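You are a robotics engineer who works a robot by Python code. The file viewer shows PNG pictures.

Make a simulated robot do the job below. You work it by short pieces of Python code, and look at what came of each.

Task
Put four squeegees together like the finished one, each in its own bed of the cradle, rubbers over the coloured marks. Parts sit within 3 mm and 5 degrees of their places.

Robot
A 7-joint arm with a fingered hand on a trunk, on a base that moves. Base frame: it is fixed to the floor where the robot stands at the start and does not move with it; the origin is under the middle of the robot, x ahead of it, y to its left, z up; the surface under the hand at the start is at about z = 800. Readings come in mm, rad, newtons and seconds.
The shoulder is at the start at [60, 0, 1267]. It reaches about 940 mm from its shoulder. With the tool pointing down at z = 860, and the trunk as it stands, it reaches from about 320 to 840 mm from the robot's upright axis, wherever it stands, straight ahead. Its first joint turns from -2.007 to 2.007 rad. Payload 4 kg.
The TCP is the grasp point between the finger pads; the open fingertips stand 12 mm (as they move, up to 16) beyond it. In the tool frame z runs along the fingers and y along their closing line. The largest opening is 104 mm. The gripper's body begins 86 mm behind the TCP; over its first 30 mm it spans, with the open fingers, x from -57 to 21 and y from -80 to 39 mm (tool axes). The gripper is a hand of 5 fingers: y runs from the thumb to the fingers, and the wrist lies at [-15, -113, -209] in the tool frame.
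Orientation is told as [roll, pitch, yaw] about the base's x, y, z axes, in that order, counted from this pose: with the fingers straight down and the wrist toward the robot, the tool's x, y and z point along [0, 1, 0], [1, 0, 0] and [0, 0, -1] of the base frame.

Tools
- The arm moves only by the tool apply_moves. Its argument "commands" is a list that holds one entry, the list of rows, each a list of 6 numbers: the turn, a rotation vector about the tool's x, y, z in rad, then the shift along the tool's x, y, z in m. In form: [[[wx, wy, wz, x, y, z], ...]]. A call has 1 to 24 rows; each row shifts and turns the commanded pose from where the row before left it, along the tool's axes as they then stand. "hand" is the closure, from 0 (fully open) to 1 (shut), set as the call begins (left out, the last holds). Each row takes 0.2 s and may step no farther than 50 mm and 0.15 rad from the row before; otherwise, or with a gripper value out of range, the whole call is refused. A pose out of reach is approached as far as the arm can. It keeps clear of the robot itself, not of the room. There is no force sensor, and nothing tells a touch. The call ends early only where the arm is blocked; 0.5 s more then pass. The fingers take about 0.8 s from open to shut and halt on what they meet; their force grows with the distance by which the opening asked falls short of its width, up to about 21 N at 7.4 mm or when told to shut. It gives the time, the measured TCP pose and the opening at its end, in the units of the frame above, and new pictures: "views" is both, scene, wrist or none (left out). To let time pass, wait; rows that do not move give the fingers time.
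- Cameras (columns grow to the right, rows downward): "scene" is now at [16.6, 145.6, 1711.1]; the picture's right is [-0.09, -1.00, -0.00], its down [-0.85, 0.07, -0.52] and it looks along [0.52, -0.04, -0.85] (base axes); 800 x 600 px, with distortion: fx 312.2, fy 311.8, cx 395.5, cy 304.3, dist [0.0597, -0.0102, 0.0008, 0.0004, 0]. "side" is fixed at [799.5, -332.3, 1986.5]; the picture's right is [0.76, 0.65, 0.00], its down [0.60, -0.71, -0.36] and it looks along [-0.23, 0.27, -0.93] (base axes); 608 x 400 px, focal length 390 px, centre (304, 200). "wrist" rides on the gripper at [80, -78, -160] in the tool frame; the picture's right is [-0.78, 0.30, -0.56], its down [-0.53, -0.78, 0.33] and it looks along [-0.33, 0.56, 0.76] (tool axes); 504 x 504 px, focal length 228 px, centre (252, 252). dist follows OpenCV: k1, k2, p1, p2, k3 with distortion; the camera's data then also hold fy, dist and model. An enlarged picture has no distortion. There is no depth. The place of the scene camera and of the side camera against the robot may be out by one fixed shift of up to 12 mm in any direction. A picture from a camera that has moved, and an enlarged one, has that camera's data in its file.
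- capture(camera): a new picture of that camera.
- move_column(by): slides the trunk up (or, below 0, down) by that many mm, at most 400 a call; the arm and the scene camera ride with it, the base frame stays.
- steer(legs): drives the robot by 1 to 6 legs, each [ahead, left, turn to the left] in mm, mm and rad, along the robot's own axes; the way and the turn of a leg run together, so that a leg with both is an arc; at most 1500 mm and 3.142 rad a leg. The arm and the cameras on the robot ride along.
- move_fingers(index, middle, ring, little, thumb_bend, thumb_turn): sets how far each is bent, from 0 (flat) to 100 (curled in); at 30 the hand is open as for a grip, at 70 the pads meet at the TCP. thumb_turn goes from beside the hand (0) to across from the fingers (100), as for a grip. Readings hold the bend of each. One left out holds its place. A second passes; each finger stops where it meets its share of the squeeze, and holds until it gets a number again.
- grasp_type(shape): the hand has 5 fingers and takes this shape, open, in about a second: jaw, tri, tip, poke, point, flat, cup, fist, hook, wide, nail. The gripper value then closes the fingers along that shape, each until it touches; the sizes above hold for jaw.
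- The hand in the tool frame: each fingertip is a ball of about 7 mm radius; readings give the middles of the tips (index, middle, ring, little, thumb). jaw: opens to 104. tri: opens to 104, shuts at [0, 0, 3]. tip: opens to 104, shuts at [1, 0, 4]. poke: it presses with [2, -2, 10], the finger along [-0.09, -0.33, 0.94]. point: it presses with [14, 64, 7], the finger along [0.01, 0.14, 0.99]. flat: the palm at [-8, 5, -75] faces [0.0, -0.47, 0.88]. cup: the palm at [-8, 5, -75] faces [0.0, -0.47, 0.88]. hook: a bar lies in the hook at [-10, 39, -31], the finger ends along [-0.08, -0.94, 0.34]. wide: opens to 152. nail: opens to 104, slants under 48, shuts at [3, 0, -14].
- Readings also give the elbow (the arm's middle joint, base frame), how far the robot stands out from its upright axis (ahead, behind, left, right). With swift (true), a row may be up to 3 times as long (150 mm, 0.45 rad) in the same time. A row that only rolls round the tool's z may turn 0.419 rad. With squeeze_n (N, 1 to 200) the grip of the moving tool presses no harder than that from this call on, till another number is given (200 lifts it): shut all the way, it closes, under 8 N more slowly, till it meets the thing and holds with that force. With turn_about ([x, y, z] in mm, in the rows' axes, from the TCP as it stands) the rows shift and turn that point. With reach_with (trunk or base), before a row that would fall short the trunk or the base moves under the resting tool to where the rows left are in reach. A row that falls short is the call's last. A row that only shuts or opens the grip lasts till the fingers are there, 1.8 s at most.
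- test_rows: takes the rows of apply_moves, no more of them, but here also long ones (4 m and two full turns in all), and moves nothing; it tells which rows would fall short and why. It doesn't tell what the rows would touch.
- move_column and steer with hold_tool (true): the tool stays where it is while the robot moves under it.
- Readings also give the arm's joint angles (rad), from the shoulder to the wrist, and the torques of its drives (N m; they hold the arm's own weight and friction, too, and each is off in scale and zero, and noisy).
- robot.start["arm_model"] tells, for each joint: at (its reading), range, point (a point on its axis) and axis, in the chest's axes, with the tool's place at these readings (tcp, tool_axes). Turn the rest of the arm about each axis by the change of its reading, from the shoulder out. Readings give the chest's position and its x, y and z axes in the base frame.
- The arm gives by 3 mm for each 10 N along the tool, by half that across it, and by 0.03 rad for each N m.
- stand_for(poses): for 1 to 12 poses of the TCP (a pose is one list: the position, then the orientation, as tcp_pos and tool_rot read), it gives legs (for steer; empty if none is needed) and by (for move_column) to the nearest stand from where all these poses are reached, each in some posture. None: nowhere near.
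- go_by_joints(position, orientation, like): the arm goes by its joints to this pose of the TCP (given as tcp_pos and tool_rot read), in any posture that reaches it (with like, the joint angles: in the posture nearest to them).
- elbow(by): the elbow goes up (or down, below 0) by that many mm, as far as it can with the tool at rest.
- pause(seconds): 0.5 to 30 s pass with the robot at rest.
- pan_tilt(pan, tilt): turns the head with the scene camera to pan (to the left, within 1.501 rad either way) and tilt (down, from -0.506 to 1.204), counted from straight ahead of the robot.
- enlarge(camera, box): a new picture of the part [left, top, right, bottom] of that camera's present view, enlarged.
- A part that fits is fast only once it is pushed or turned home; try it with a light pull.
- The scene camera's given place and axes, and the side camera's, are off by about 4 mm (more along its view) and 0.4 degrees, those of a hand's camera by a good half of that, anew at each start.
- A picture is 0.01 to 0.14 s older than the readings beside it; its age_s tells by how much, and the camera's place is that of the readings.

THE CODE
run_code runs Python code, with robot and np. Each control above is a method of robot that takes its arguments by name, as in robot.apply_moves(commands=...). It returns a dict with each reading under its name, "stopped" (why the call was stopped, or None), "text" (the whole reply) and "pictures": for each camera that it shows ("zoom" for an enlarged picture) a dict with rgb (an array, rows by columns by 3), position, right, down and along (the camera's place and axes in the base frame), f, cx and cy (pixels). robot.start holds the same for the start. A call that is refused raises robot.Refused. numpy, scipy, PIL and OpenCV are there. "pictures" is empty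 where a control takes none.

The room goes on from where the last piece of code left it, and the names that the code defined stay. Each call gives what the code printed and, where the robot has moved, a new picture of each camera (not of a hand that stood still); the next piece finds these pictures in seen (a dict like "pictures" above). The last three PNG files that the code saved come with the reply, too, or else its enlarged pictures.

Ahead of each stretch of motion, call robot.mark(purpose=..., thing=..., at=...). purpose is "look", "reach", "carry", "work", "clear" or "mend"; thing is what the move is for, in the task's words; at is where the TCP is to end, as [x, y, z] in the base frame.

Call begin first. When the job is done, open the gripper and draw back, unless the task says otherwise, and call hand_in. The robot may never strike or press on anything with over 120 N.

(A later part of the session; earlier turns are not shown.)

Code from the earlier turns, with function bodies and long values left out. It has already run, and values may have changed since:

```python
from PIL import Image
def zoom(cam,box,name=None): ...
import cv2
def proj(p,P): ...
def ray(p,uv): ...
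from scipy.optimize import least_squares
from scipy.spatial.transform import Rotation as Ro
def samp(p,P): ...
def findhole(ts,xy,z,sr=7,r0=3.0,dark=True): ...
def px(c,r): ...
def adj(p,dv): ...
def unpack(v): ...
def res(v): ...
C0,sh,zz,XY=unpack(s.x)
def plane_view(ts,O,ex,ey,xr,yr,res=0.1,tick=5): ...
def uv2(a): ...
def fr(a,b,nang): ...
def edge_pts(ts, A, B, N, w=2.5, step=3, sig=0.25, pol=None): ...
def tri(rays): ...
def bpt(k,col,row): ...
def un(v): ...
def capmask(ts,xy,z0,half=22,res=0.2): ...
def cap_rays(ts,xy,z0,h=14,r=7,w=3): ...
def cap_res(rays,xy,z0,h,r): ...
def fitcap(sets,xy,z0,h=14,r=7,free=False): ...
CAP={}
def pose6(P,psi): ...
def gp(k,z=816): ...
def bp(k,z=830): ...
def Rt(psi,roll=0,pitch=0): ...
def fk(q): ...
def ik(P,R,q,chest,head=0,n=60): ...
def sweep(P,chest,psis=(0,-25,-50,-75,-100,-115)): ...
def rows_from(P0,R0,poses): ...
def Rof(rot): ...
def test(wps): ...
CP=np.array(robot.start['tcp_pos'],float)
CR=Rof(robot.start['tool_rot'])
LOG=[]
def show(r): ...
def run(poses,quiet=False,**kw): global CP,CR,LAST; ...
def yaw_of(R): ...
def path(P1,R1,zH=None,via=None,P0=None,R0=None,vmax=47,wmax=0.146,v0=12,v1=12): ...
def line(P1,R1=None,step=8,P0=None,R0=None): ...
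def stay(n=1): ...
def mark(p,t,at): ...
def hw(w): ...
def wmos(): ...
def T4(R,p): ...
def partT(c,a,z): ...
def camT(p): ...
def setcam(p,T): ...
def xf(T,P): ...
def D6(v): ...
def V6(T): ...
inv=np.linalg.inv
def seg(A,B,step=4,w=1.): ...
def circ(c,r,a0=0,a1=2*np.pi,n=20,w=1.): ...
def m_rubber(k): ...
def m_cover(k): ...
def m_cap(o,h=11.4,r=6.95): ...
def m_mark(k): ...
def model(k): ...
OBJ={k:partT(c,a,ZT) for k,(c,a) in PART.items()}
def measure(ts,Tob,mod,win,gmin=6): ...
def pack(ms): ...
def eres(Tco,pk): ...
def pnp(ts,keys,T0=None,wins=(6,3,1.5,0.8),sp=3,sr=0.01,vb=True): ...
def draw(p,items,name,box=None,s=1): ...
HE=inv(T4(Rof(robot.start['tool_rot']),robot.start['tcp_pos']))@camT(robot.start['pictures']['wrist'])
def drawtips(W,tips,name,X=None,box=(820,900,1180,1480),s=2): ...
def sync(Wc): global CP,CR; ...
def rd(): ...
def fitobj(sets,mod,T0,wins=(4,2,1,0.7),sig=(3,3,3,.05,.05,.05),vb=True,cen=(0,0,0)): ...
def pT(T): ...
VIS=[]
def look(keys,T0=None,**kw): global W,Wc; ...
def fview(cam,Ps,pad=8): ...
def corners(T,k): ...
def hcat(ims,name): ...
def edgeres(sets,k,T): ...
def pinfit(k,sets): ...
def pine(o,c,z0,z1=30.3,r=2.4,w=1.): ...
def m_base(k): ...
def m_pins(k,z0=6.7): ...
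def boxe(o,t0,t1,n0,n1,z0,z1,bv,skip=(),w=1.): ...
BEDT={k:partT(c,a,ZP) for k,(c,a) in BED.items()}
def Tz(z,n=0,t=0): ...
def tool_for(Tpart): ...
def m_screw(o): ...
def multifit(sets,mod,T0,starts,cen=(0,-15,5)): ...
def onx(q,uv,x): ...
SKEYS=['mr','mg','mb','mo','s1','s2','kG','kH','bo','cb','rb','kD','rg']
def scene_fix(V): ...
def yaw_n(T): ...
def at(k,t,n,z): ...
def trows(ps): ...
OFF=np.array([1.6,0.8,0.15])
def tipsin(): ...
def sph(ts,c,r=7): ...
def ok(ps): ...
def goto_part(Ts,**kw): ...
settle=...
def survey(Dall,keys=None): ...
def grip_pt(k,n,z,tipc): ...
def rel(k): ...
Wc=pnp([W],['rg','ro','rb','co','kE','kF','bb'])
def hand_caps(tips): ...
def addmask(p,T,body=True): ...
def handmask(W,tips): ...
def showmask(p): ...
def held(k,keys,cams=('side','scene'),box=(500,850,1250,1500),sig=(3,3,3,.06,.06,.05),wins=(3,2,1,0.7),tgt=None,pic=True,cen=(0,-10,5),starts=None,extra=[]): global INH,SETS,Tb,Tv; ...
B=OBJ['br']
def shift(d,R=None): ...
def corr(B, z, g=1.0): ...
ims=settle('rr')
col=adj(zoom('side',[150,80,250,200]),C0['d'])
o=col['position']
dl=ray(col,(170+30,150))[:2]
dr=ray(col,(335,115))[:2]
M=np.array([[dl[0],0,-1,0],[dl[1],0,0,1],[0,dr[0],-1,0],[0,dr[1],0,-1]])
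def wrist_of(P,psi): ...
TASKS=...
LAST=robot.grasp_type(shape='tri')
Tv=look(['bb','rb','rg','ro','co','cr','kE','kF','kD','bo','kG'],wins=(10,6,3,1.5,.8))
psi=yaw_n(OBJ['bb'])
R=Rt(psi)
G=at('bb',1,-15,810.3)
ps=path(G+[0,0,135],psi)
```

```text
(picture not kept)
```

```python
r=run(ps,hand=hw(63)); print(r['joint angles'],r['elbow'])
LAST=robot.move_column(by=-105); print(LAST['stopped'],LAST['tcp_pos'],LAST['joint angles'],LAST['chest position'])
def hover(k,keys,sig=(3,3,1e-3,1e-4,1e-4,.05)):
    global Tv
    Tv=look(keys); sync(Wc)
    T=fitobj([Wc],model(k),OBJ[k],wins=(3,1.5,.8),sig=sig); d=V6(inv(OBJ[k])@T)
    if np.linalg.norm(d[:2])>0.8 or abs(d[5])>0.01: print('MOVED?'); OBJ[k]=T
    rel(k); hcat([draw(Wc[0],[(OBJ[k],model(k))],None,box=(450,750,1250,1550),s=0.7)],'a.png')
hover('bb',['kF','kE','co','cr','ro','bb','br'])
```

```text
t 69.6 tcp [999.7, 86.6, 943.3] rot [ 0.29  0.   79.64] w 64.5 stop None | meas-cmd [ 0.33  1.02 -2.  ] [0.05 0.28 0.04]
[-0.211, 1.669, -1.3, 0.545, -1.108, -1.477, 1.328] [670.9, 78.0, 1231.2]
None [1000.8, 86.1, 838.5] [-0.211, 1.665, -1.3, 0.548, -1.108, -1.478, 1.33] [271.0, 2.2, 1158.7]
pnp dv [2.57 0.08 0.94] [ 0.05 -0.   -0.15] kE:33/0.2 co:206/0.1 cr:127/0.1 ro:19/0.4 bb:124/0.1
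tool vis [1003.46   84.96  839.68] yaw 79.65 tilt [0.24 0.05] vis-read [2.57 0.92 0.75] [-0.03 -0.06  0.14]
fit dv [ 0.02  0.   -0.  ] [-0.   -0.   -0.03] sd [0.06 0.08 0.  ] [0.01 0.01 0.1 ] ['124/0.1']
tips in bb [[-4.8, 25.2, 36.4], [12.1, 25.1, 36.1], [3.9, -52.5, 36.7]] dyaw 0.05
at 72 s; pictures: scene, wrist, side, a.png
```

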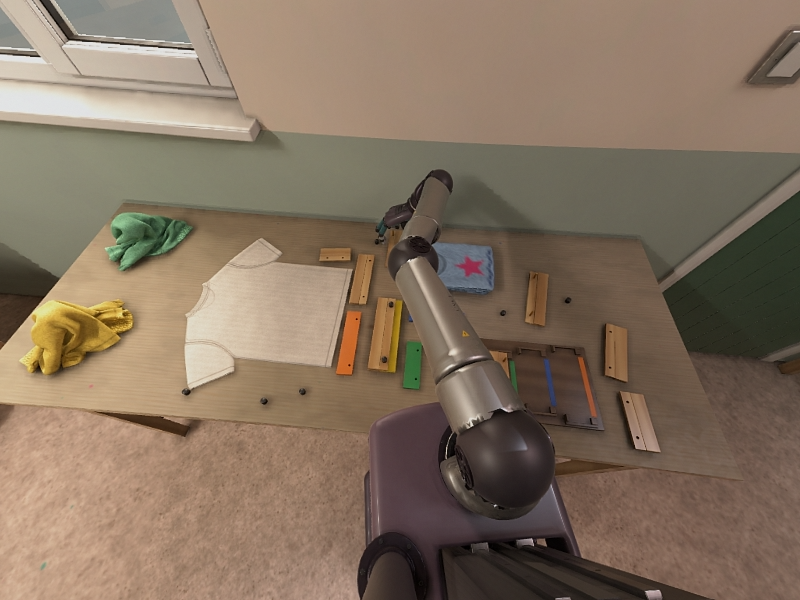

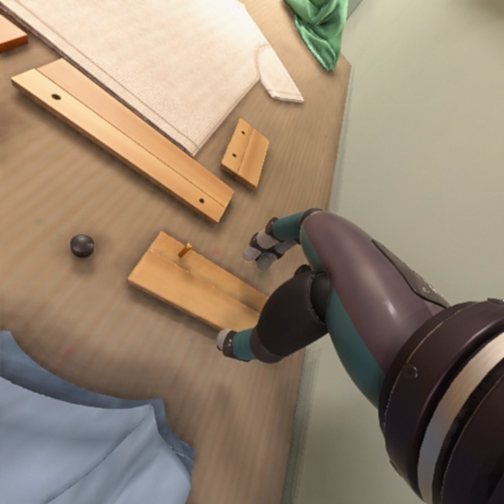

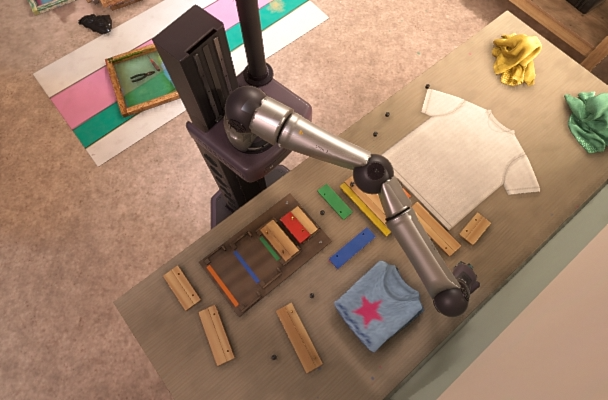

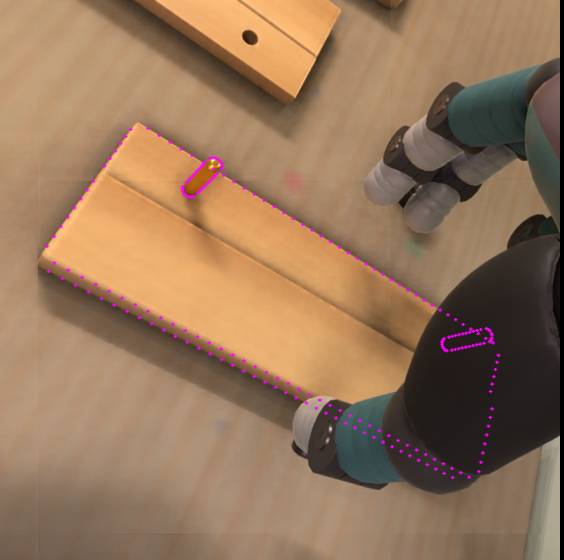

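```python
G=at('bb',0,-15,810.3)-R@np.array([1.3,0,0])
ps=[(G+[0,0,z],R) for z in (18,9,3.5,0)]
if ok(ps):
    r=run(ps); print(r['fingertips'],r['joint torques'],r['joint angles'])
    r=run(stay(),hand=1,squeeze_n=7); print(r['fingertips'],r['joint torques'])
    mark('carry','base of the blue squeegee',bp('b',821))
    r=run([(G+[0,0,z],R) for z in (4,10,18,26)]); print(r['fingertips'],r['joint torques'])
    Tv=look(['kE','co','cr','ro','kF']); T0=OBJ['bb'].copy(); T0[2,3]=Tv[2,3]-12.3; INH=inv(Tv)@T0
    SETS=[Wc,[addmask(p,Tv) for p in fview('side',corners(T0,'bb'))]]
    Tb=multifit(SETS,model('bb'),T0,[(0,0,0,0,0,0)]+[(0,n,z,rx,0,0) for n in (0,3) for z in (-2,-5) for rx in (-0.13,)]); INH=inv(Tv)@Tb; print(pT(inv(T0)@Tb)); tipsin()
    hcat([draw(Wc[0],[(Tb,model('bb'))],None,box=(450,750,1250,1550),s=0.7),draw(SETS[1][0],[(Tb,model('bb'))],None,s=1.5)],'a.png')
```

```text
t 72.7 tcp [998.6, 86.9, 811.0] rot [-0.06  0.23 79.58] w 64.4 stop None | meas-cmd [-1.07  1.37  0.7 ] [-0.24 -0.01 -0.02]
[[8.3, 39.3, 3.5], [-9.0, 37.8, 3.7], [-25.2, -6.6, -55.6], [-35.7, -8.2, -61.2], [-0.3, -38.4, 2.9]] [1.54, -16.44, -2.96, -0.22, 0.24, 0.15, 0.11] [-0.204, 1.709, -1.297, 0.522, -1.1, -1.442, 1.318]
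t 74.0 tcp [997.5, 87.2, 811.3] rot [ 0.23 -0.06 79.41] w 49.5 stop None | meas-cmd [-2.17  1.67  1.  ] [ 0.1   0.21 -0.19]
[[9.3, 31.7, 3.3], [-9.0, 31.0, 3.4], [-25.2, -6.6, -55.6], [-36.0, -8.4, -62.1], [-0.2, -33.2, 3.1]] [2.89, -15.2, -3.52, -0.18, -0.45, -0.12, 0.03]
t 75.4 tcp [996.7, 86.9, 834.6] rot [ 0.23  0.52 79.64] w 42.0 stop None | meas-cmd [-2.97  1.37 -1.7 ] [-0.47  0.32  0.04]
[[8.1, 26.0, 3.7], [-8.7, 28.9, 4.2], [-25.1, -4.9, -65.9], [-37.2, -5.9, -71.1], [-0.3, -30.1, 2.5]] [2.13, -18.64, -4.08, -1.31, 0.7, -0.37, 0.1]
pnp dv [3.27 0.42 1.7 ] [ 0.   -0.18 -0.2 ] kE:33/0.2 co:206/0.1 cr:126/0.1 ro:24/0.3
tool vis [999.72  85.41 835.43] yaw 79.71 tilt [-0.38  0.16] vis-read [3.17 0.88 0.11] [-0.15  0.06  0.22]
[59, 59, 59, 59, 59]
(array([-0.02,  0.62, -5.43]), array([-8.06, -0.48, -0.45]))
tips in part [[-8.3, 8.9, 15.2], [8.4, 12.1, 14.9], [0.6, -46.7, 8.8]]
at 75 s; pictures: scene, wrist, side, a.png
```

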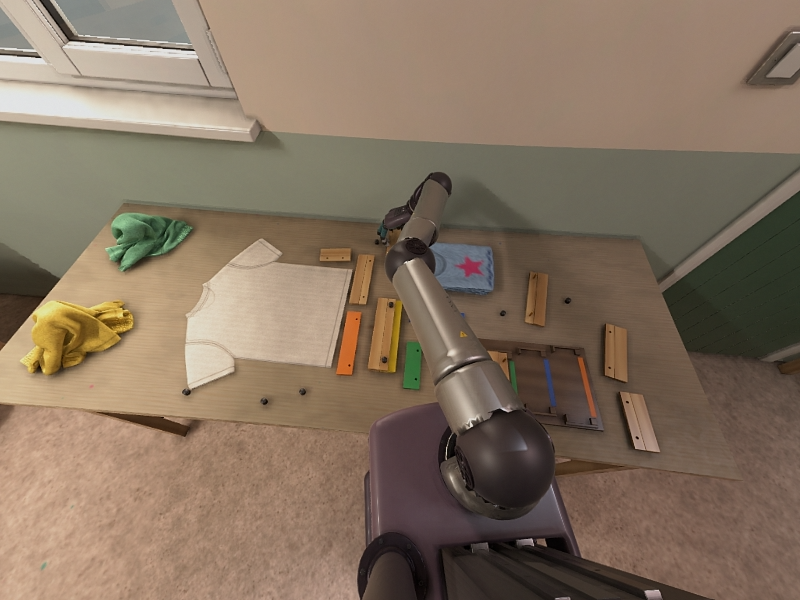

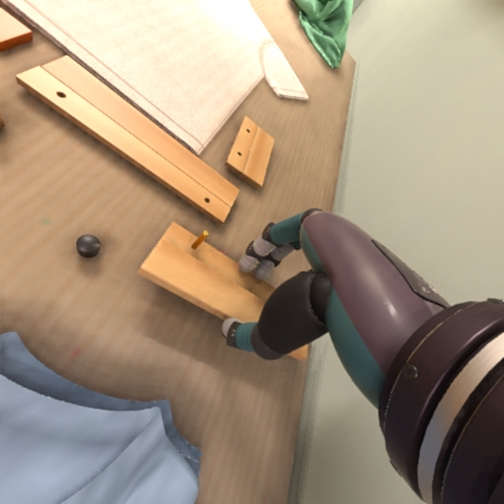

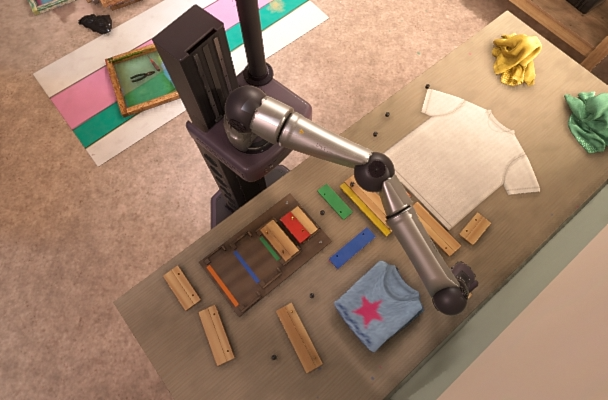

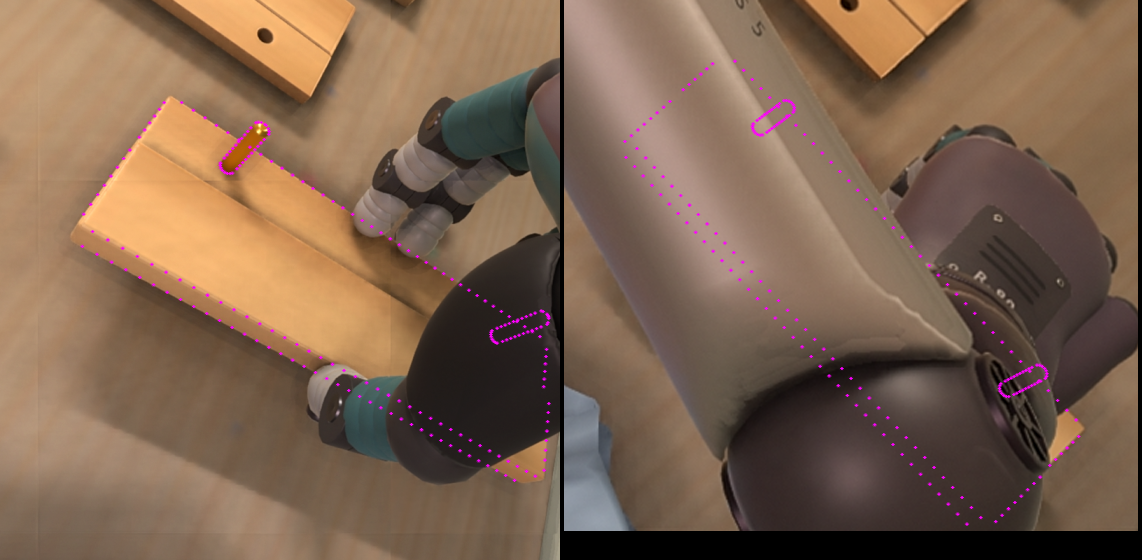

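```python
_addmask=addmask
def addmask(p,T,body=True):
    _addmask(p,T,body)
    if body:
        Wr=xf(T,[-15,-113,-209]); El=np.array(LAST['elbow']); Sh=np.array(LAST['chest position'])+[59,0,0]
        for A,B,r in ((Wr,El,47),(El,Sh,55)):
            for f in np.linspace(0,1,50):
                P=A+(B-A)*f; d=(P-p['position'])@p['along']
                if d>80: u=proj(p,P); cv2.circle(p['mask'],(int(u[0]),int(u[1])),int(r*p['f']/d),255,-1)
    return p
def scene_fix(V):
    ex=fview('scene',[OBJ[k][:3,3] for k in SKEYS],pad=10); ex=[addmask(p,rd()) for p in ex]
    T=camT(pnp(ex,SKEYS,wins=(8,4,2,1),sp=2,sr=0.005)[0]); return [setcam(p,T) for p in V]
SKEYS=['mg','mb','mo','s1','s2','kG','kH','bo','cb','cg','rb','kD','rg','rr','ro']
sync(Wc); B=BEDT['b']; P,R=tool_for(B@Tz(18,1))
ps=path(P,R,zH=905,via=(745,-50),v0=14,v1=6); print(len(ps))
CK=['mg','mo','bo','cb','cg','kG','kH','s1','s2','bg','rr']
if ok(ps+line(*tool_for(B),20,P,R)):
    r=run(ps); print(r['fingertips'],r['joint angles'],r['elbow'])
    held('bb',CK,tgt=B,box=(450,750,1250,1550)); tipsin()
```

```text
25
t 81.7 tcp [515.7, -221.6, 839.3] rot [   0.74   -7.68 -100.27] w 41.1 stop None | meas-cmd [-5.4   4.81 -1.64] [-0.06 -0.25 -0.48]
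[[8.1, 26.0, 3.7], [-7.6, 28.2, 3.6], [-25.6, -3.5, -66.0], [-37.2, -5.9, -71.1], [0.5, -29.7, 2.5]] [-0.553, 1.342, -0.846, 2.421, -0.463, -0.208, 2.363] [617.9, 185.6, 1238.7]
pnp dv [ 0.68  3.06 -1.67] [ 0.1  -0.05 -0.06] mg:59/0.3 mo:71/0.2 bo:82/0.2 cb:189/0.1 cg:86/0.0 kH:34/0.7 bg:154/0.2 rr:20/0.1
tool vis [ 515.14 -219.6   838.02] yaw -100.09 tilt [-7.79  0.64] vis-read [-0.82  3.1   0.22] [-0.03 -0.01  0.12]
pnp dv [0.12 0.23 0.59] [ 0.01  0.04 -0.01] mg:32/0.1 mb:22/0.3 mo:108/0.3 kH:34/0.2 bo:163/0.1 cb:198/0.1 cg:75/0.1 rg:7/0.2 ro:93/0.6
fit dv [-0.78 -0.26 -0.12] [ 0.29 -0.11  0.65] sd [0.07 0.12 0.27] [0.41 0.22 0.12] ['107/0.1', '79/0.1', '97/0.1']
rel. to target (array([ 6.22, -4.83, 15.06]), array([0.41, 0.13, 0.34]))
tips in part [[-7.3, 9.3, 15.2], [8.4, 11.5, 15.4], [0.2, -46.1, 9.2]]
at 82 s; pictures: scene, wrist, side, a.png
```

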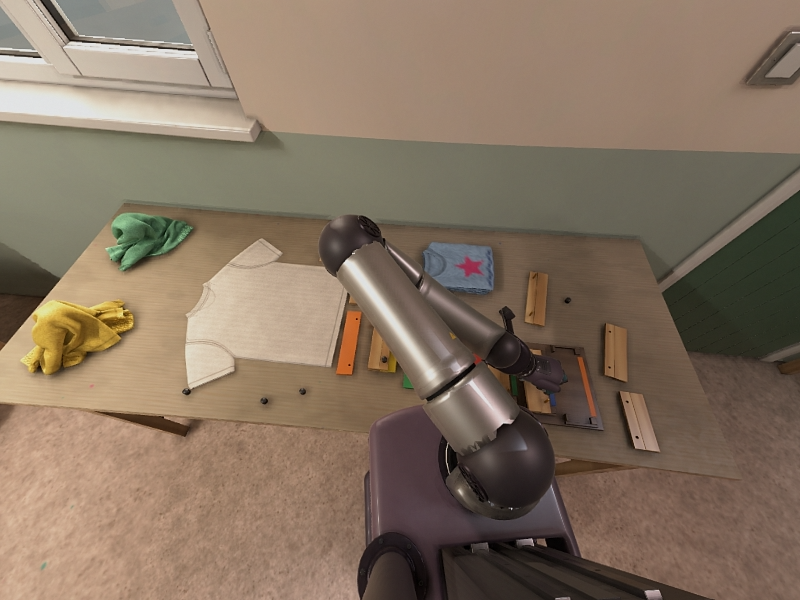

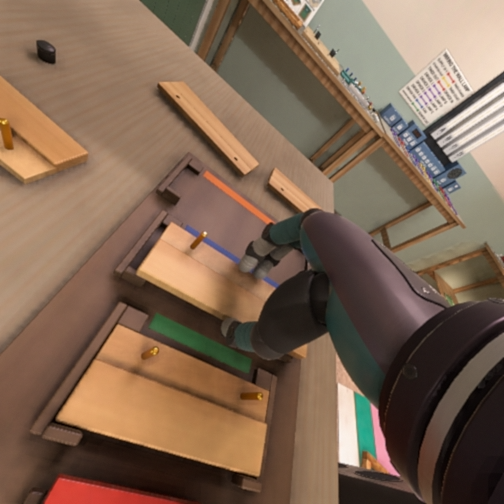

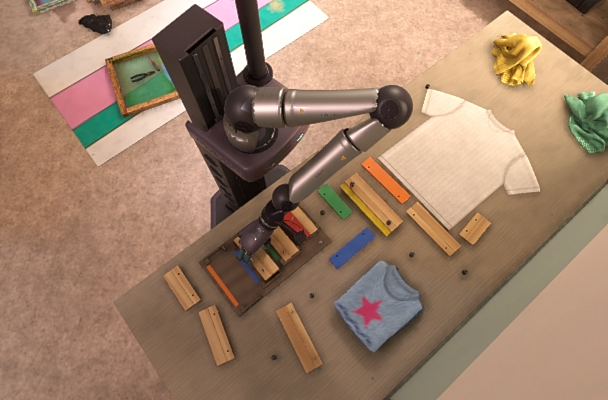

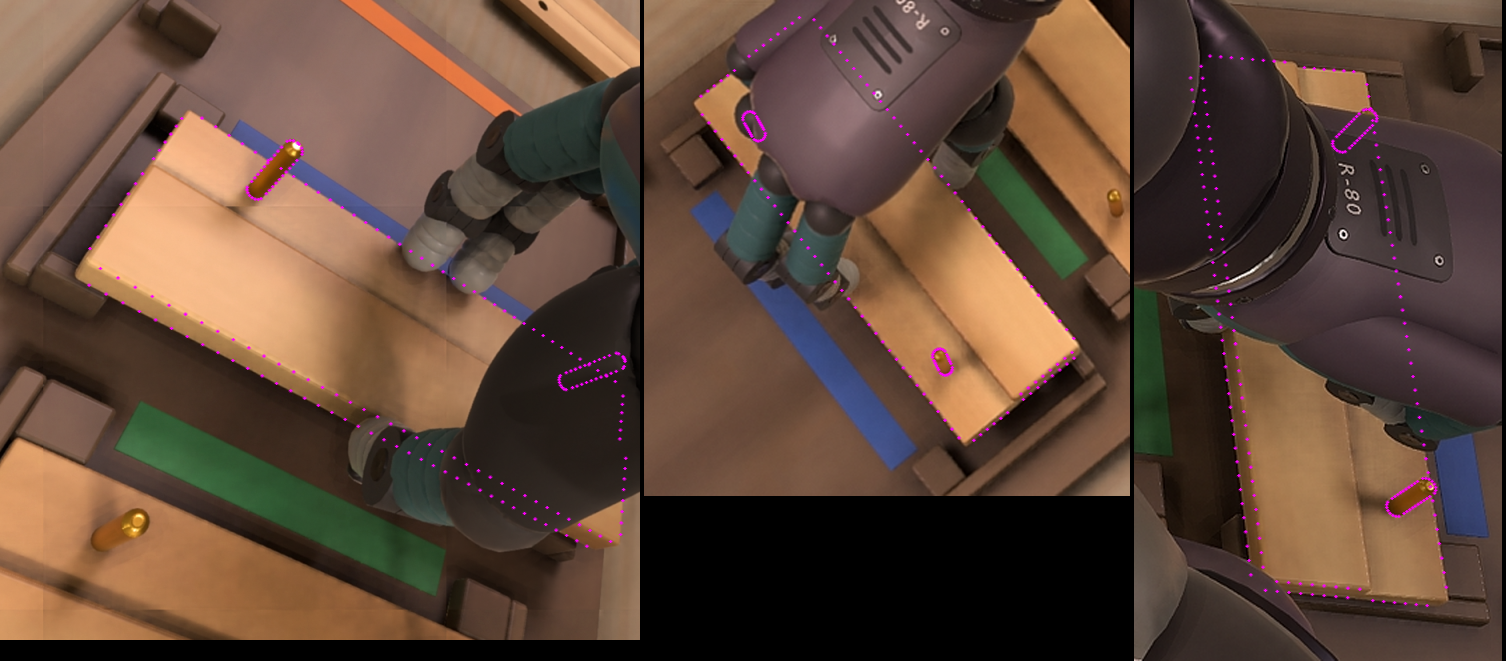

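```python
pairs=[]
for Tr,Tvv in VIS:
    d=[np.linalg.norm(np.array(r['tcp_pos'])-Tr[:3,3]) for _,_,r in LOG]; i=int(np.argmin(d))
    if d[i]<3: pairs.append((T4(Rof(LOG[i][2]['tool_rot']),LOG[i][2]['tcp_pos']),Tvv))
c0=T4(np.eye(3),[600,0,820])
def f(v):
    return np.concatenate([V6(inv(c0@D6(v[:6])@inv(c0)@a@D6(v[6:]))@b)*[1,1,1,400,400,400] for a,b in pairs]+[[(v[8]+0.15)*5]])
s=least_squares(f,np.zeros(12),x_scale=[1,1,1,.003,.003,.003]*2); print(len(pairs),s.x[:3],np.degrees(s.x[3:6]),s.x[6:9],np.degrees(s.x[9:]),np.std(s.fun[:-1].reshape(-1,6),0))
Dl=D6(s.x[6:]); HE=Dl@HE; OFF_old=OFF.copy(); OFF=xf(Dl,OFF); print('OFF',OFF); VIS=[]
Tv=sync(Wc); INH=inv(Tv)@Tb
r=goto_part([B@Tz(15.5,-1,2),B@Tz(14.5,0.5,0.3),B@Tz(11.5,0.5,0.3),B@Tz(8.3,0.5,0.3)])
held('bb',CK,tgt=B,box=(450,750,1250,1550),pic=False); Image.fromarray(np.zeros((8,8,3),np.uint8)).save('a.png')
```

```text
20 [1.3  1.05 0.24] [ 0.03 -0.03 -0.18] [-1.24 -0.41 -0.15] [-0.11 -0.02 -0.36] [0.52 0.6  0.8  0.59 0.42 0.44]
OFF [0.36 0.38 0.  ]
t 83.2 tcp [521.2, -229.1, 830.1] rot [   0.69   -7.16 -100.21] w 41.1 stop None | meas-cmd [-0.08 -2.43 -1.21] [ 0.09 -0.03  0.57]
pnp dv [ 0.24  2.73 -0.56] [ 0.09 -0.06 -0.13] mg:67/0.3 mo:65/0.2 bo:87/0.2 cb:184/0.1 cg:78/0.0 kH:34/0.6 bg:153/0.2
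tool vis [ 521.5  -226.75  831.6 ] yaw -100.42 tilt [-7.22  0.64] vis-read [-0.84  2.26 -0.63] [0.01 0.02 0.16]
pnp dv [0.21 0.17 0.45] [ 0.01  0.03 -0.01] mg:33/0.2 mb:24/0.3 mo:108/0.3 kH:34/0.2 bo:155/0.1 cb:198/0.1 cg:75/0.1 rg:19/0.1 ro:110/0.5
fit dv [-0.   -0.02  0.04] [-0.07  0.   -0.  ] sd [0.06 0.12 0.27] [0.41 0.21 0.11] ['105/0.1', '80/0.1', '105/0.1']
rel. to target (array([-0.05,  0.5 ,  8.61]), array([-0.1 ,  0.01,  0.36]))
at 83 s; pictures: scene, wrist, side, a.png
```

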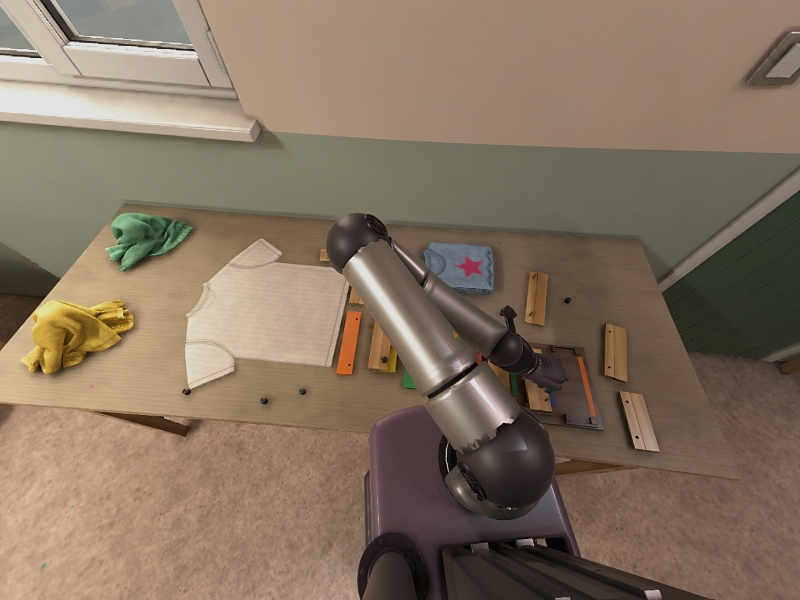

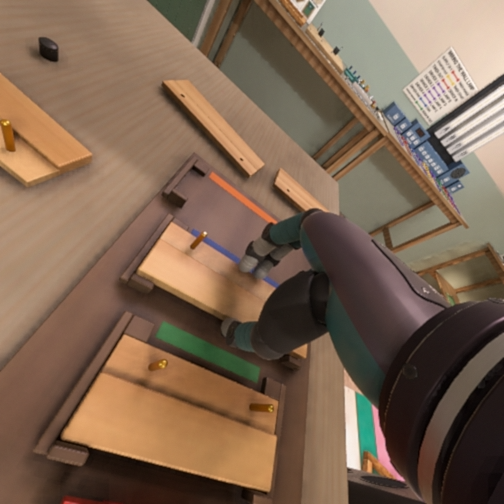

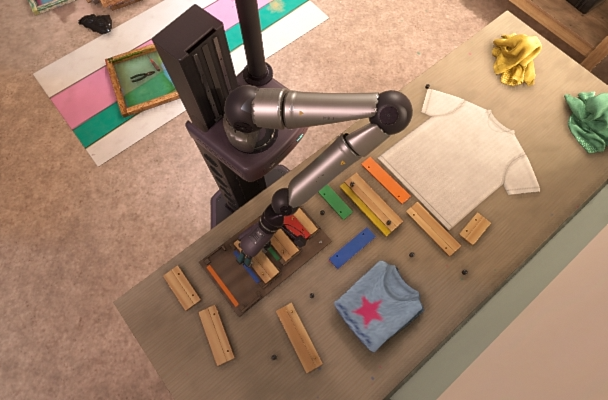

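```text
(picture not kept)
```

```python
R1=Ro.from_euler('z',np.radians(-0.3)).as_matrix()@CR
r=run([shift(corr(B,7,0.5),R1),shift(corr(B,4,0.5),R1),shift(corr(B,1.2,0.5),R1)])
def tiny(): Image.fromarray(np.zeros((8,8,3),np.uint8)).save('a.png')
held('bb',CK,tgt=B,pic=False); tiny()
```

```text
t 84.1 tcp [521.7, -228.8, 826.7] rot [   0.63   -7.39 -100.84] w 40.7 stop None | meas-cmd [ 0.18 -2.3   2.51] [-0.16  0.08 -0.13]
pnp dv [ 2.66  3.29 -1.68] [ 0.14 -0.13 -0.1 ] mg:68/0.3 mo:69/0.2 bo:79/0.1 cb:176/0.1 cg:80/0.0 kH:34/0.7 bg:153/0.2
tool vis [ 521.97 -226.39  826.89] yaw -100.95 tilt [-7.35  0.75] vis-read [-2.25  3.07  1.21] [-0.02 -0.06  0.2 ]
pnp dv [0.19 0.24 0.5 ] [ 0.01  0.04 -0.01] mg:32/0.1 mb:22/0.3 mo:108/0.3 kH:34/0.2 bo:162/0.1 cb:198/0.1 cg:75/0.1 rg:19/0.2 ro:110/0.5
fit dv [ 0.08  0.94 -0.06] [-1.13 -2.88  0.46] sd [0.07 0.13 0.27] [0.42 0.22 0.13] ['107/0.1', '62/0.1', '105/0.1']
rel. to target (array([-0.02,  0.94,  3.69]), array([-1.11, -2.88,  0.31]))
at 84 s; pictures: scene, wrist, side, a.png
```

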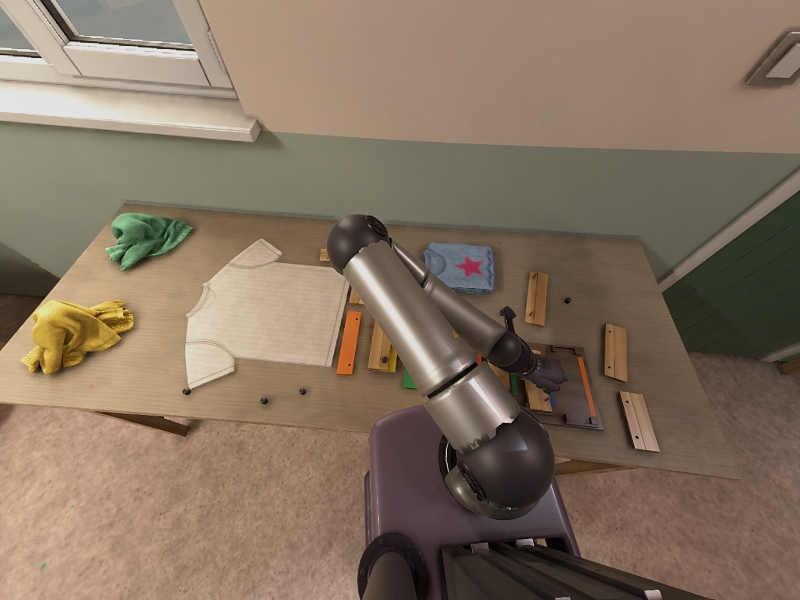

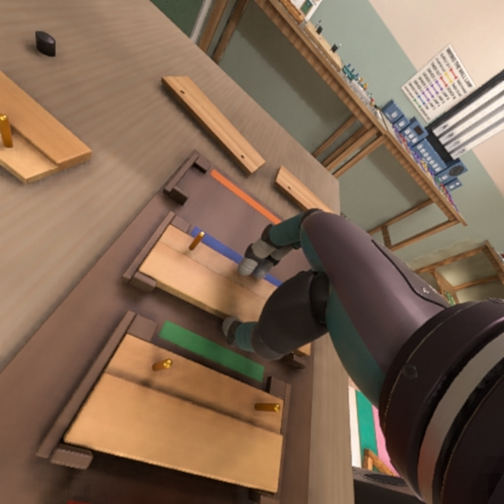

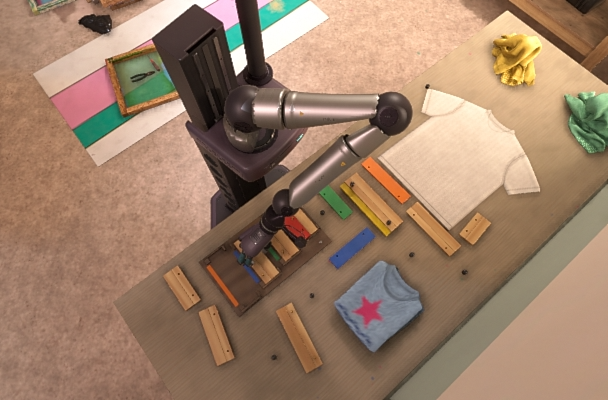

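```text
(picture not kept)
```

```python
mark('mend','base of the blue squeegee',CP)
nb=B[:3,1]; r=run([shift(-1.3*nb),shift(-1.3*nb+[0,0,-1])]); print(r['fingertips'])
held('bb',CK,tgt=B,box=(450,750,1250,1550),starts=[(0,0,0,0,0,0),(0,-1,-2,0,0.05,0)]); tipsin()
```

```text
t 84.7 tcp [521.5, -228.5, 826.6] rot [   0.8    -7.68 -100.84] w 40.3 stop None | meas-cmd [-0.71 -3.39  0.71] [-0.34 -0.08  0.13]
[[7.1, 21.9, 3.2], [-8.1, 29.0, 4.7], [-25.6, -3.5, -66.0], [-37.2, -5.9, -71.1], [0.5, -28.2, 3.4]]
pnp dv [ 1.48  2.93 -1.14] [ 0.1  -0.09 -0.2 ] mg:66/0.3 mo:69/0.2 bo:78/0.1 cb:184/0.1 cg:81/0.0 kH:34/0.8 bg:153/0.2
tool vis [ 521.85 -226.11  826.78] yaw -101.00 tilt [-7.53  0.73] vis-read [-1.58  2.66  0.35] [0.04 0.04 0.24]
pnp dv [0.17 0.28 0.49] [ 0.01  0.04 -0.01] mg:33/0.2 mb:24/0.3 mo:108/0.3 kH:34/0.2 bo:161/0.1 cb:198/0.1 cg:75/0.1 rg:16/0.2 ro:107/0.5
[138, 138]
fit dv [-0. -0.  0.] [-0.01 -0.    0.  ] sd [0.07 0.13 0.27] [0.41 0.21 0.12] ['106/0.2', '62/0.1', '108/0.1']
rel. to target (array([0.07, 0.8 , 3.6 ]), array([-0.71, -2.88,  0.29]))
tips in part [[-5.5, 4.1, 15.8], [9.7, 11.2, 14.3], [-0.1, -45.5, 8.0]]
at 85 s; pictures: scene, wrist, side, a.png
```

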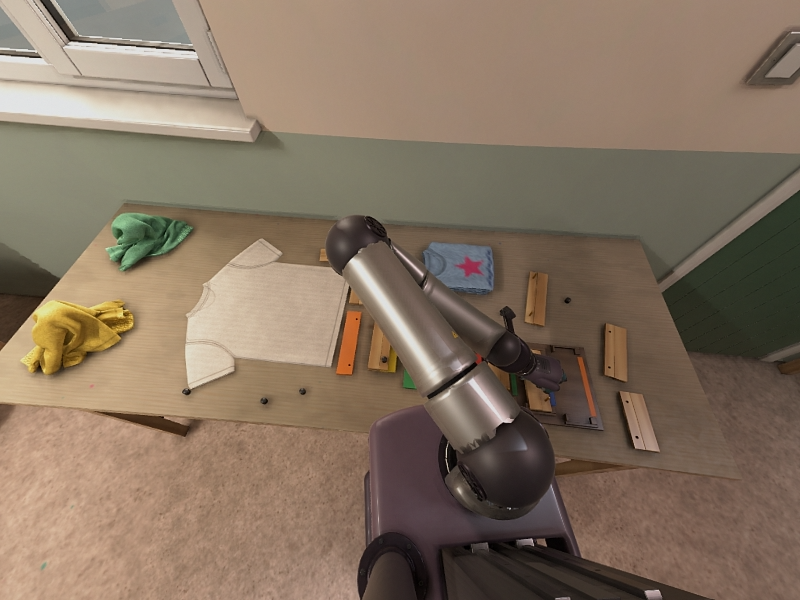

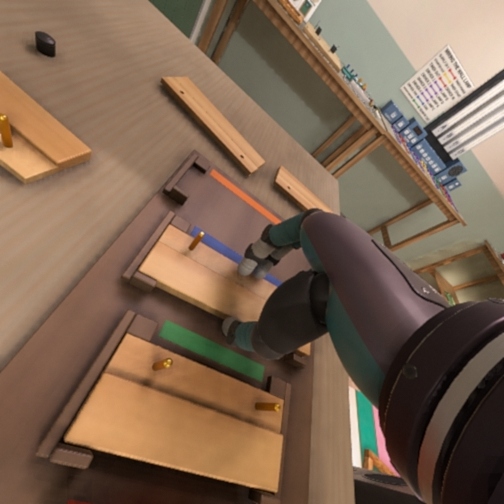

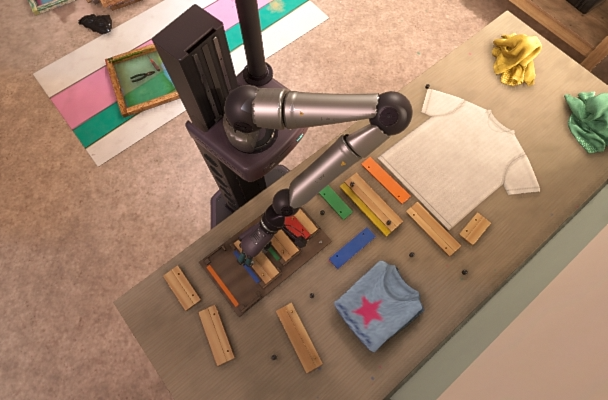

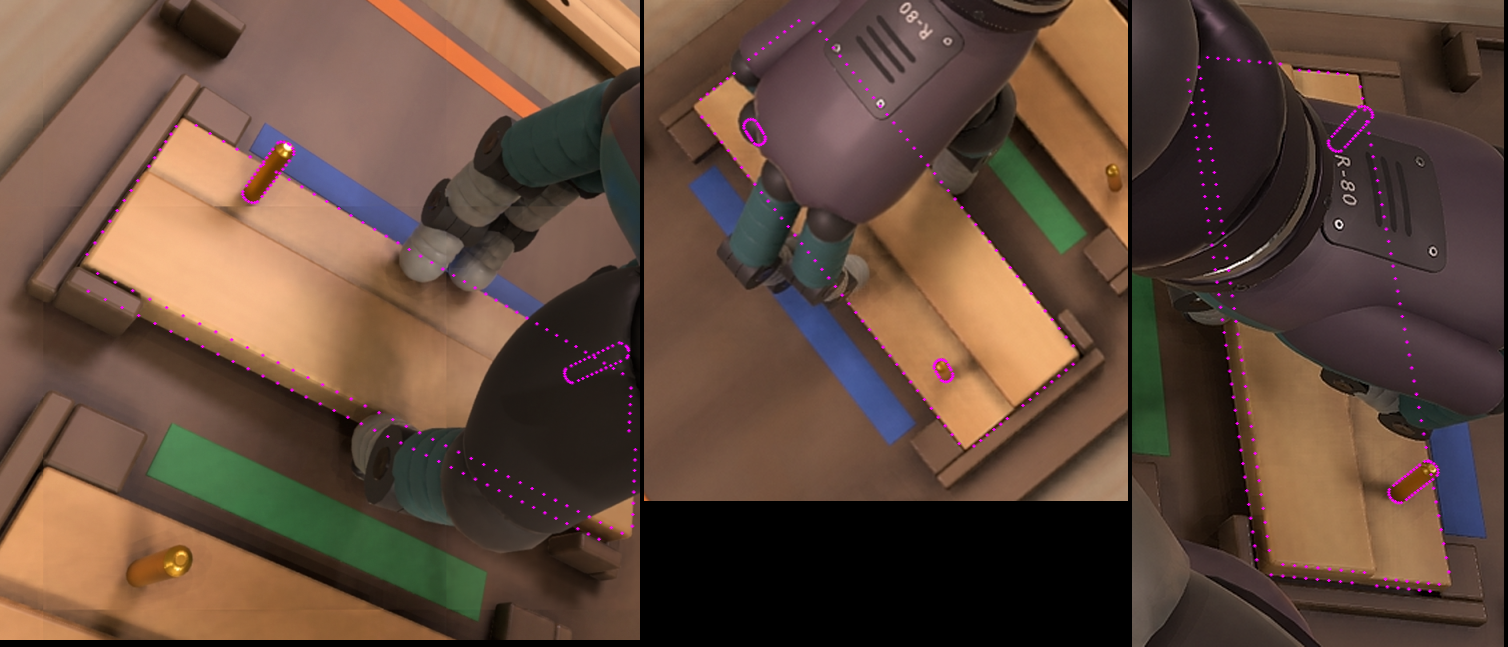

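```python
r=run([shift(-0.7*nb+[0,0,1.8]),shift(-1.8*nb+[0,0,1.8])]); print(r['fingertips'])
held('bb',CK,tgt=B,pic=False,starts=[(0,0,0,0,0,0),(0,-1,-2,0,0.05,0),(0,-1,0,0,0.05,0)]); tipsin(); tiny()
```

```text
t 85.6 tcp [522.8, -226.5, 825.5] rot [   0.69   -7.28 -100.73] w 37.0 stop None | meas-cmd [ 0.63 -2.16 -3.08] [ 0.25 -0.01  0.27]
[[6.7, 19.7, 2.8], [-9.2, 30.3, 5.4], [-25.6, -3.5, -66.0], [-37.2, -5.9, -71.1], [0.4, -28.5, 3.6]]
pnp dv [ 1.81  2.83 -1.32] [ 0.07 -0.12  0.  ] mg:57/0.3 mo:69/0.2 bo:93/0.2 cb:180/0.1 cg:82/0.0 kH:34/0.7 bg:154/0.2 rr:6/0.1
tool vis [ 522.89 -223.87  826.26] yaw -100.85 tilt [-7.27  0.74] vis-read [-1.57  2.74  0.58] [-0.01 -0.11  0.09]
pnp dv [0.04 0.27 0.56] [ 0.01  0.05 -0.01] mg:31/0.2 mb:25/0.3 mo:108/0.3 kH:34/0.2 bo:162/0.1 cb:198/0.1 cg:75/0.1 rg:18/0.2 ro:109/0.5
[150, 150, 150]
fit dv [-0. -0.  0.] [-0.01 -0.    0.  ] sd [0.07 0.12 0.25] [0.41 0.2  0.11] ['108/0.2', '64/0.2', '103/0.1']
rel. to target (array([ 0.03, -0.39,  2.38]), array([-1.93, -1.77, -0.58]))
tips in part [[-6.1, 0.2, 16.3], [9.7, 11.2, 14.8], [0.0, -47.2, 7.6]]
at 86 s; pictures: scene, wrist, side, a.png
```

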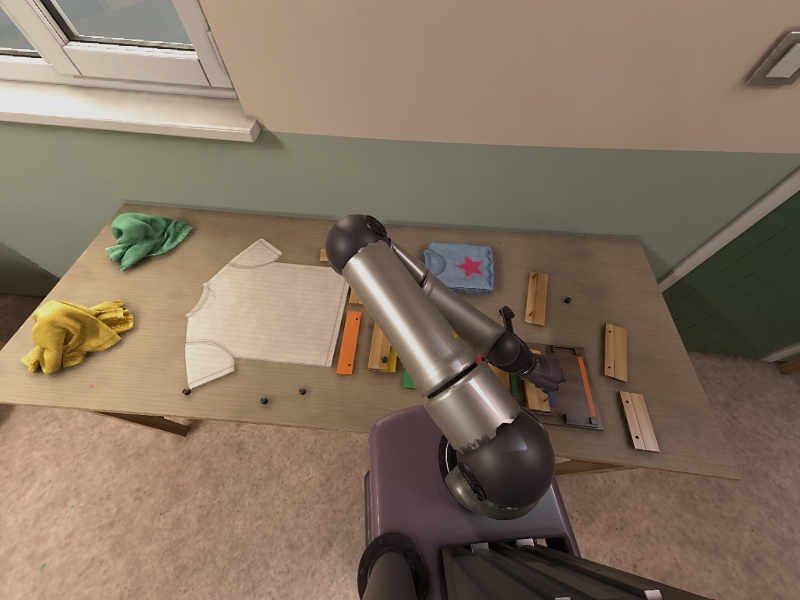

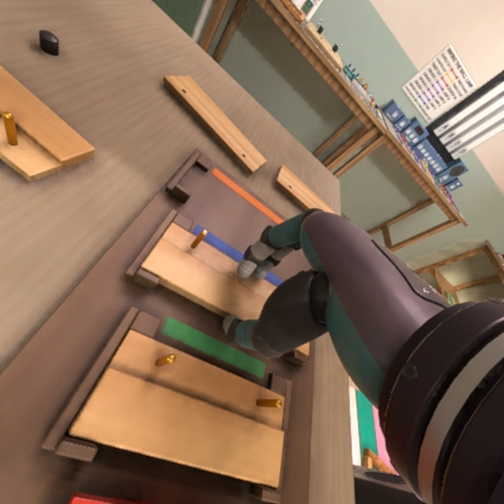

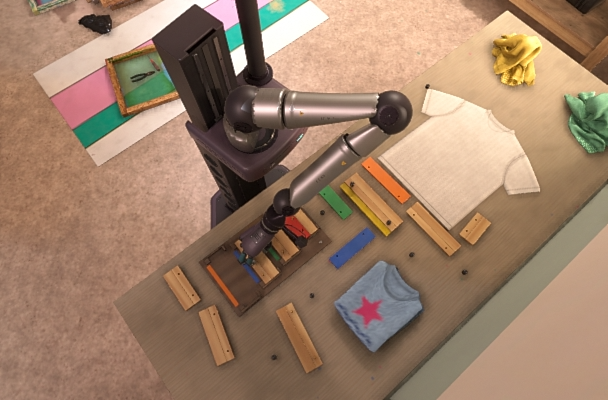

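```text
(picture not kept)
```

```python
mark('clear','base of the blue squeegee',CP+[0,0,30])
r=run(stay(),hand=hw(63)); OBJ['bb']=BEDT['b'].copy()
psi=yaw_n(OBJ['bo']); R=Rt(psi); G=at('bo',0,-15,810.3)
mark('reach','base of the orange squeegee',G)
ps=path(G+[0,0,24],R,zH=885,via=(670,-270),v0=10,v1=6); print(len(ps))
if ok(ps+line(G,R,30,*ps[-1])):
    r=run(ps); print(r['joint angles'],r['elbow'])
    hover('bo',['bo','kG','rb','kD','rg','ro','co','rr','bg','s1','kE','mo'])
    ims=settle('bb'); hcat(ims+[np.array(Image.open('a.png'))],'a.png')
```

```text
t 87.3 tcp [522.5, -226.7, 825.4] rot [   0.69   -7.28 -100.73] w 63.0 stop None | meas-cmd [-0.39 -2.83 -0.86] [-0.   -0.05  0.13]
23
t 92.4 tcp [766.8, -320.8, 833.1] rot [ 0.46 -0.11 68.58] w 63.0 stop None | meas-cmd [-1.55 -2.07 -1.2 ] [0.27 0.38 0.26]
[0.335, 1.593, -1.204, 1.028, -1.386, -1.789, 0.597] [660.3, -111.4, 1155.7]
pnp dv [ 1.69 -0.62  0.98] [ 0.06 -0.15 -0.19] bo:133/0.2 kG:34/0.2 rb:154/0.2 rg:13/0.5 ro:17/0.5 co:195/0.1 rr:31/0.3 bg:69/0.2 s1:24/0.3 kE:23/0.5
tool vis [ 767.51 -320.56  833.71] yaw 68.39 tilt [0.29 0.37] vis-read [1.44 1.12 0.23] [-0.08  0.06  0.23]
fit dv [ 0.01 -0.01 -0.  ] [-0.   -0.    0.01] sd [0.06 0.08 0.  ] [0.01 0.01 0.09] ['133/0.2']
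tips in bo [[-8.8, 20.9, 30.7], [8.3, 22.6, 29.5], [-0.7, -55.7, 30.9]] dyaw 0.06
pnp dv [-0.18 -0.15  0.46] [-0.01  0.06 -0.02] mb:53/0.2 mo:108/0.2 s1:24/0.1 kH:34/0.1 cb:197/0.1 cg:75/0.2 rb:181/0.1 kD:34/0.2 rg:138/0.1 rr:35/0.4 ro:116/0.3
fit dv [-0.19  0.66  0.34] [-0.06  0.5  -0.06] sd [0.23 0.16 0.62] [0.66 0.43 0.11] ['162/0.1', '37/0.3']
bb rel (array([-0.19,  0.66,  0.34]), array([-0.06,  0.5 , -0.06]))
bb flat (array([-0.13,  0.66, -0.  ]), array([-0.  ,  0.  , -0.06]))
at 92 s; pictures: scene, wrist, side, a.png
```

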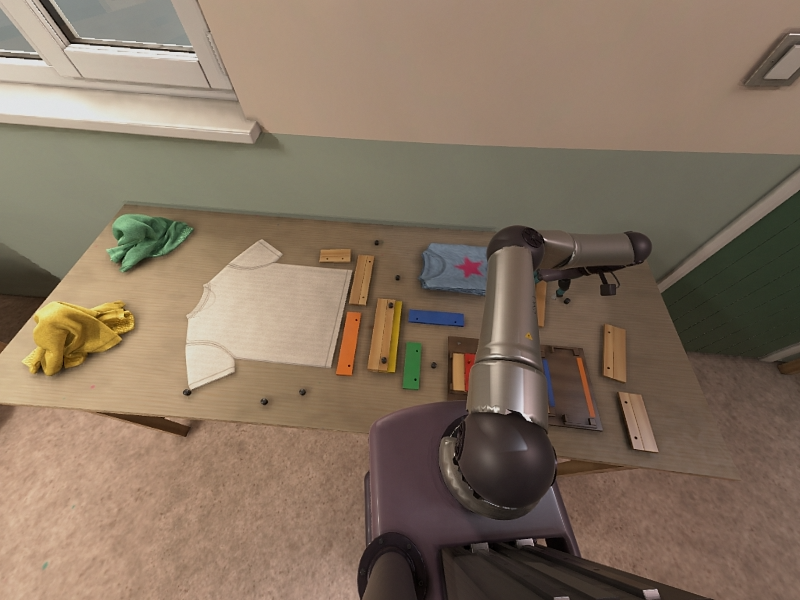

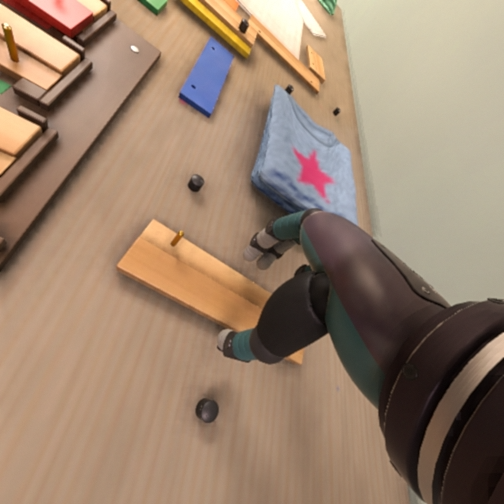

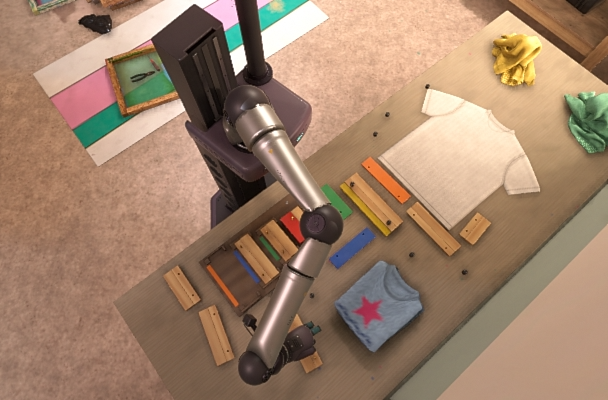

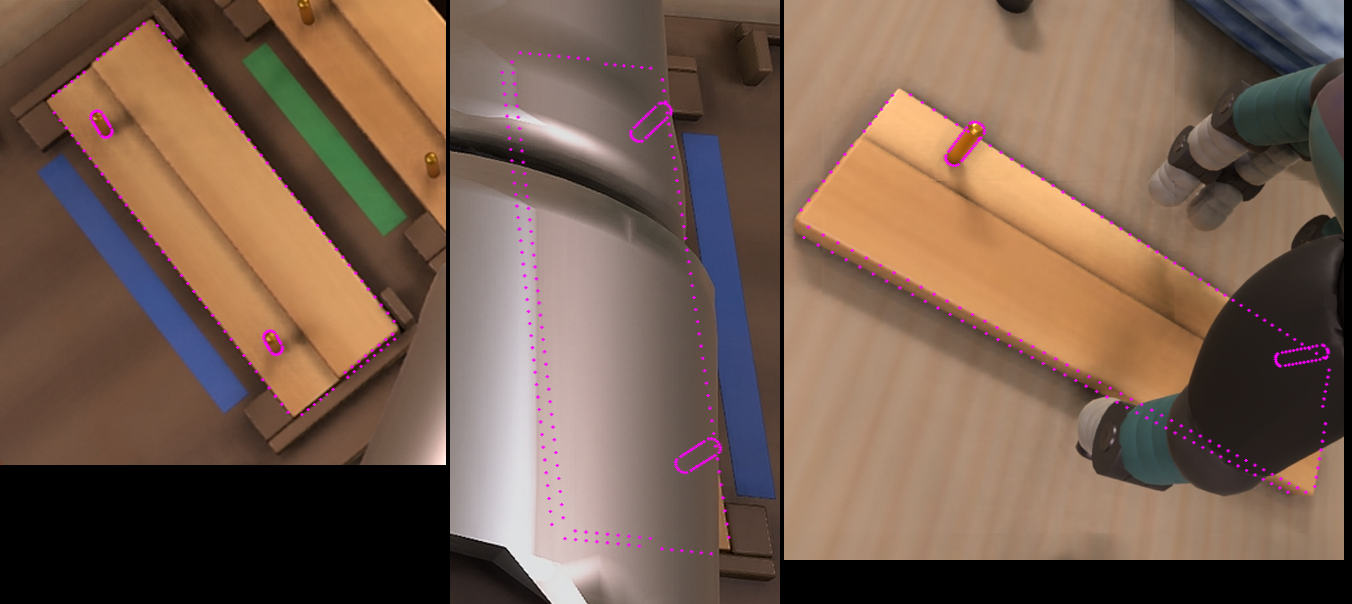

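```python
G=at('bo',0,-15,810.8)+R@np.array([0,0.3,0])
r=run([(G+[0,0,z],R) for z in (14,7,2.5,0)]); print(r['fingertips'],r['joint torques'])
r=run(stay(),hand=1,squeeze_n=8); print(r['fingertips'])
T0=OBJ['bo'].copy(); T0[2,3]=G[2]-12.3; INH=inv(T4(R,G))@T0@D6(np.array([0,0.6,-5.4,np.radians(-8),0,0]))
B=BEDT['o']; P,R1=tool_for(B@Tz(20,1))
mark('carry','base of the orange squeegee',tool_for(B)[0])
ps=[(G+[0,0,4],R),(G+[0,0,10],R)]; ps+=path(P,R1,zH=885,via=(670,-340),v0=10,v1=6,P0=ps[-1][0],R0=R); print(len(ps))
CK=['mb','cb','cg','kG','kH','bb','bg','rr','s1']
if ok(ps+line(*tool_for(B),20,P,R1)):
    r=run(ps); print(r['fingertips'],r['joint angles'],r['elbow'])
    SKEYS=['mg','mb','mo','s1','s2','kG','kH','bb','cb','cg','rb','kD','rg','rr','ro']
    held('bo',CK,tgt=B,box=(450,750,1350,1550),starts=[(0,0,0,0,0,0),(0,2,0,0,0,0),(0,-2,0,0,0,0)]); tipsin()
```

```text
t 93.4 tcp [768.5, -318.9, 811.7] rot [-0.06 -0.34 68.64] w 62.9 stop None | meas-cmd [ 0.04 -0.45  0.9 ] [ 0.3  -0.18  0.31]
[[8.3, 37.5, 3.4], [-8.8, 39.2, 4.4], [-24.0, -7.1, -54.5], [-36.7, -7.5, -62.0], [0.3, -39.1, 2.9]] [2.37, -13.98, -4.63, -0.31, -0.1, -0.25, -0.02]
t 94.2 tcp [768.3, -317.5, 811.2] rot [-0.29  0.   68.24] w 52.7 stop None | meas-cmd [-0.16  0.95  0.4 ] [-0.11 -0.27 -0.09]
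[[8.5, 28.4, 4.2], [-8.1, 33.2, 4.6], [-24.0, -7.1, -54.5], [-36.7, -7.5, -62.0], [0.2, -37.4, 3.3]]
25
t 100.4 tcp [504.8, -314.7, 840.3] rot [   0.11   -8.02 -100.15] w 0.0 stop None | meas-cmd [-1.92 -0.01 -2.7 ] [-0.04 -0.11  0.18]
[[7.9, 4.0, 2.9], [-9.0, 2.5, 4.4], [-24.7, -4.0, -64.2], [-37.8, -5.2, -70.9], [0.3, -3.7, 2.6]] [-0.148, 1.306, -0.88, 2.306, -0.168, -0.319, 1.751] [661.4, 52.4, 1252.5]
pnp dv [1.78 2.57 0.08] [ 0.13 -0.11 -0.12] mb:88/0.2 cb:185/0.1 cg:37/0.1 bb:170/0.3
tool vis [ 505.44 -312.53  840.73] yaw -100.30 tilt [-7.99  1.35] vis-read [-2.1   1.52 -0.17] [-0.   -0.03  0.21]
pnp dv [ 0.04 -0.33  0.4 ] [-0.03  0.04 -0.01] mb:58/0.3 mo:37/0.5 kH:34/0.2 bb:94/0.2 cb:134/0.1 cg:75/0.2 rb:65/0.1 kD:33/0.1 rg:138/0.1 ro:110/0.3
[36, 17, 13]
fit dv [-0.    0.03  0.02] [-0.12  0.01  0.05] sd [0.19 0.31 0.55] [1.22 0.45 0.35] ['38/0.6', '21/0.1', '8/0.4']
rel. to target (array([ 1.12,  5.85, 11.81]), array([-11.51,  -0.75,  -0.2 ]))
tips in part [[-7.4, -23.1, 14.9], [9.5, -23.9, 12.7], [0.2, -30.4, 12.5]]
at 100 s; pictures: scene, wrist, side, a.png
```

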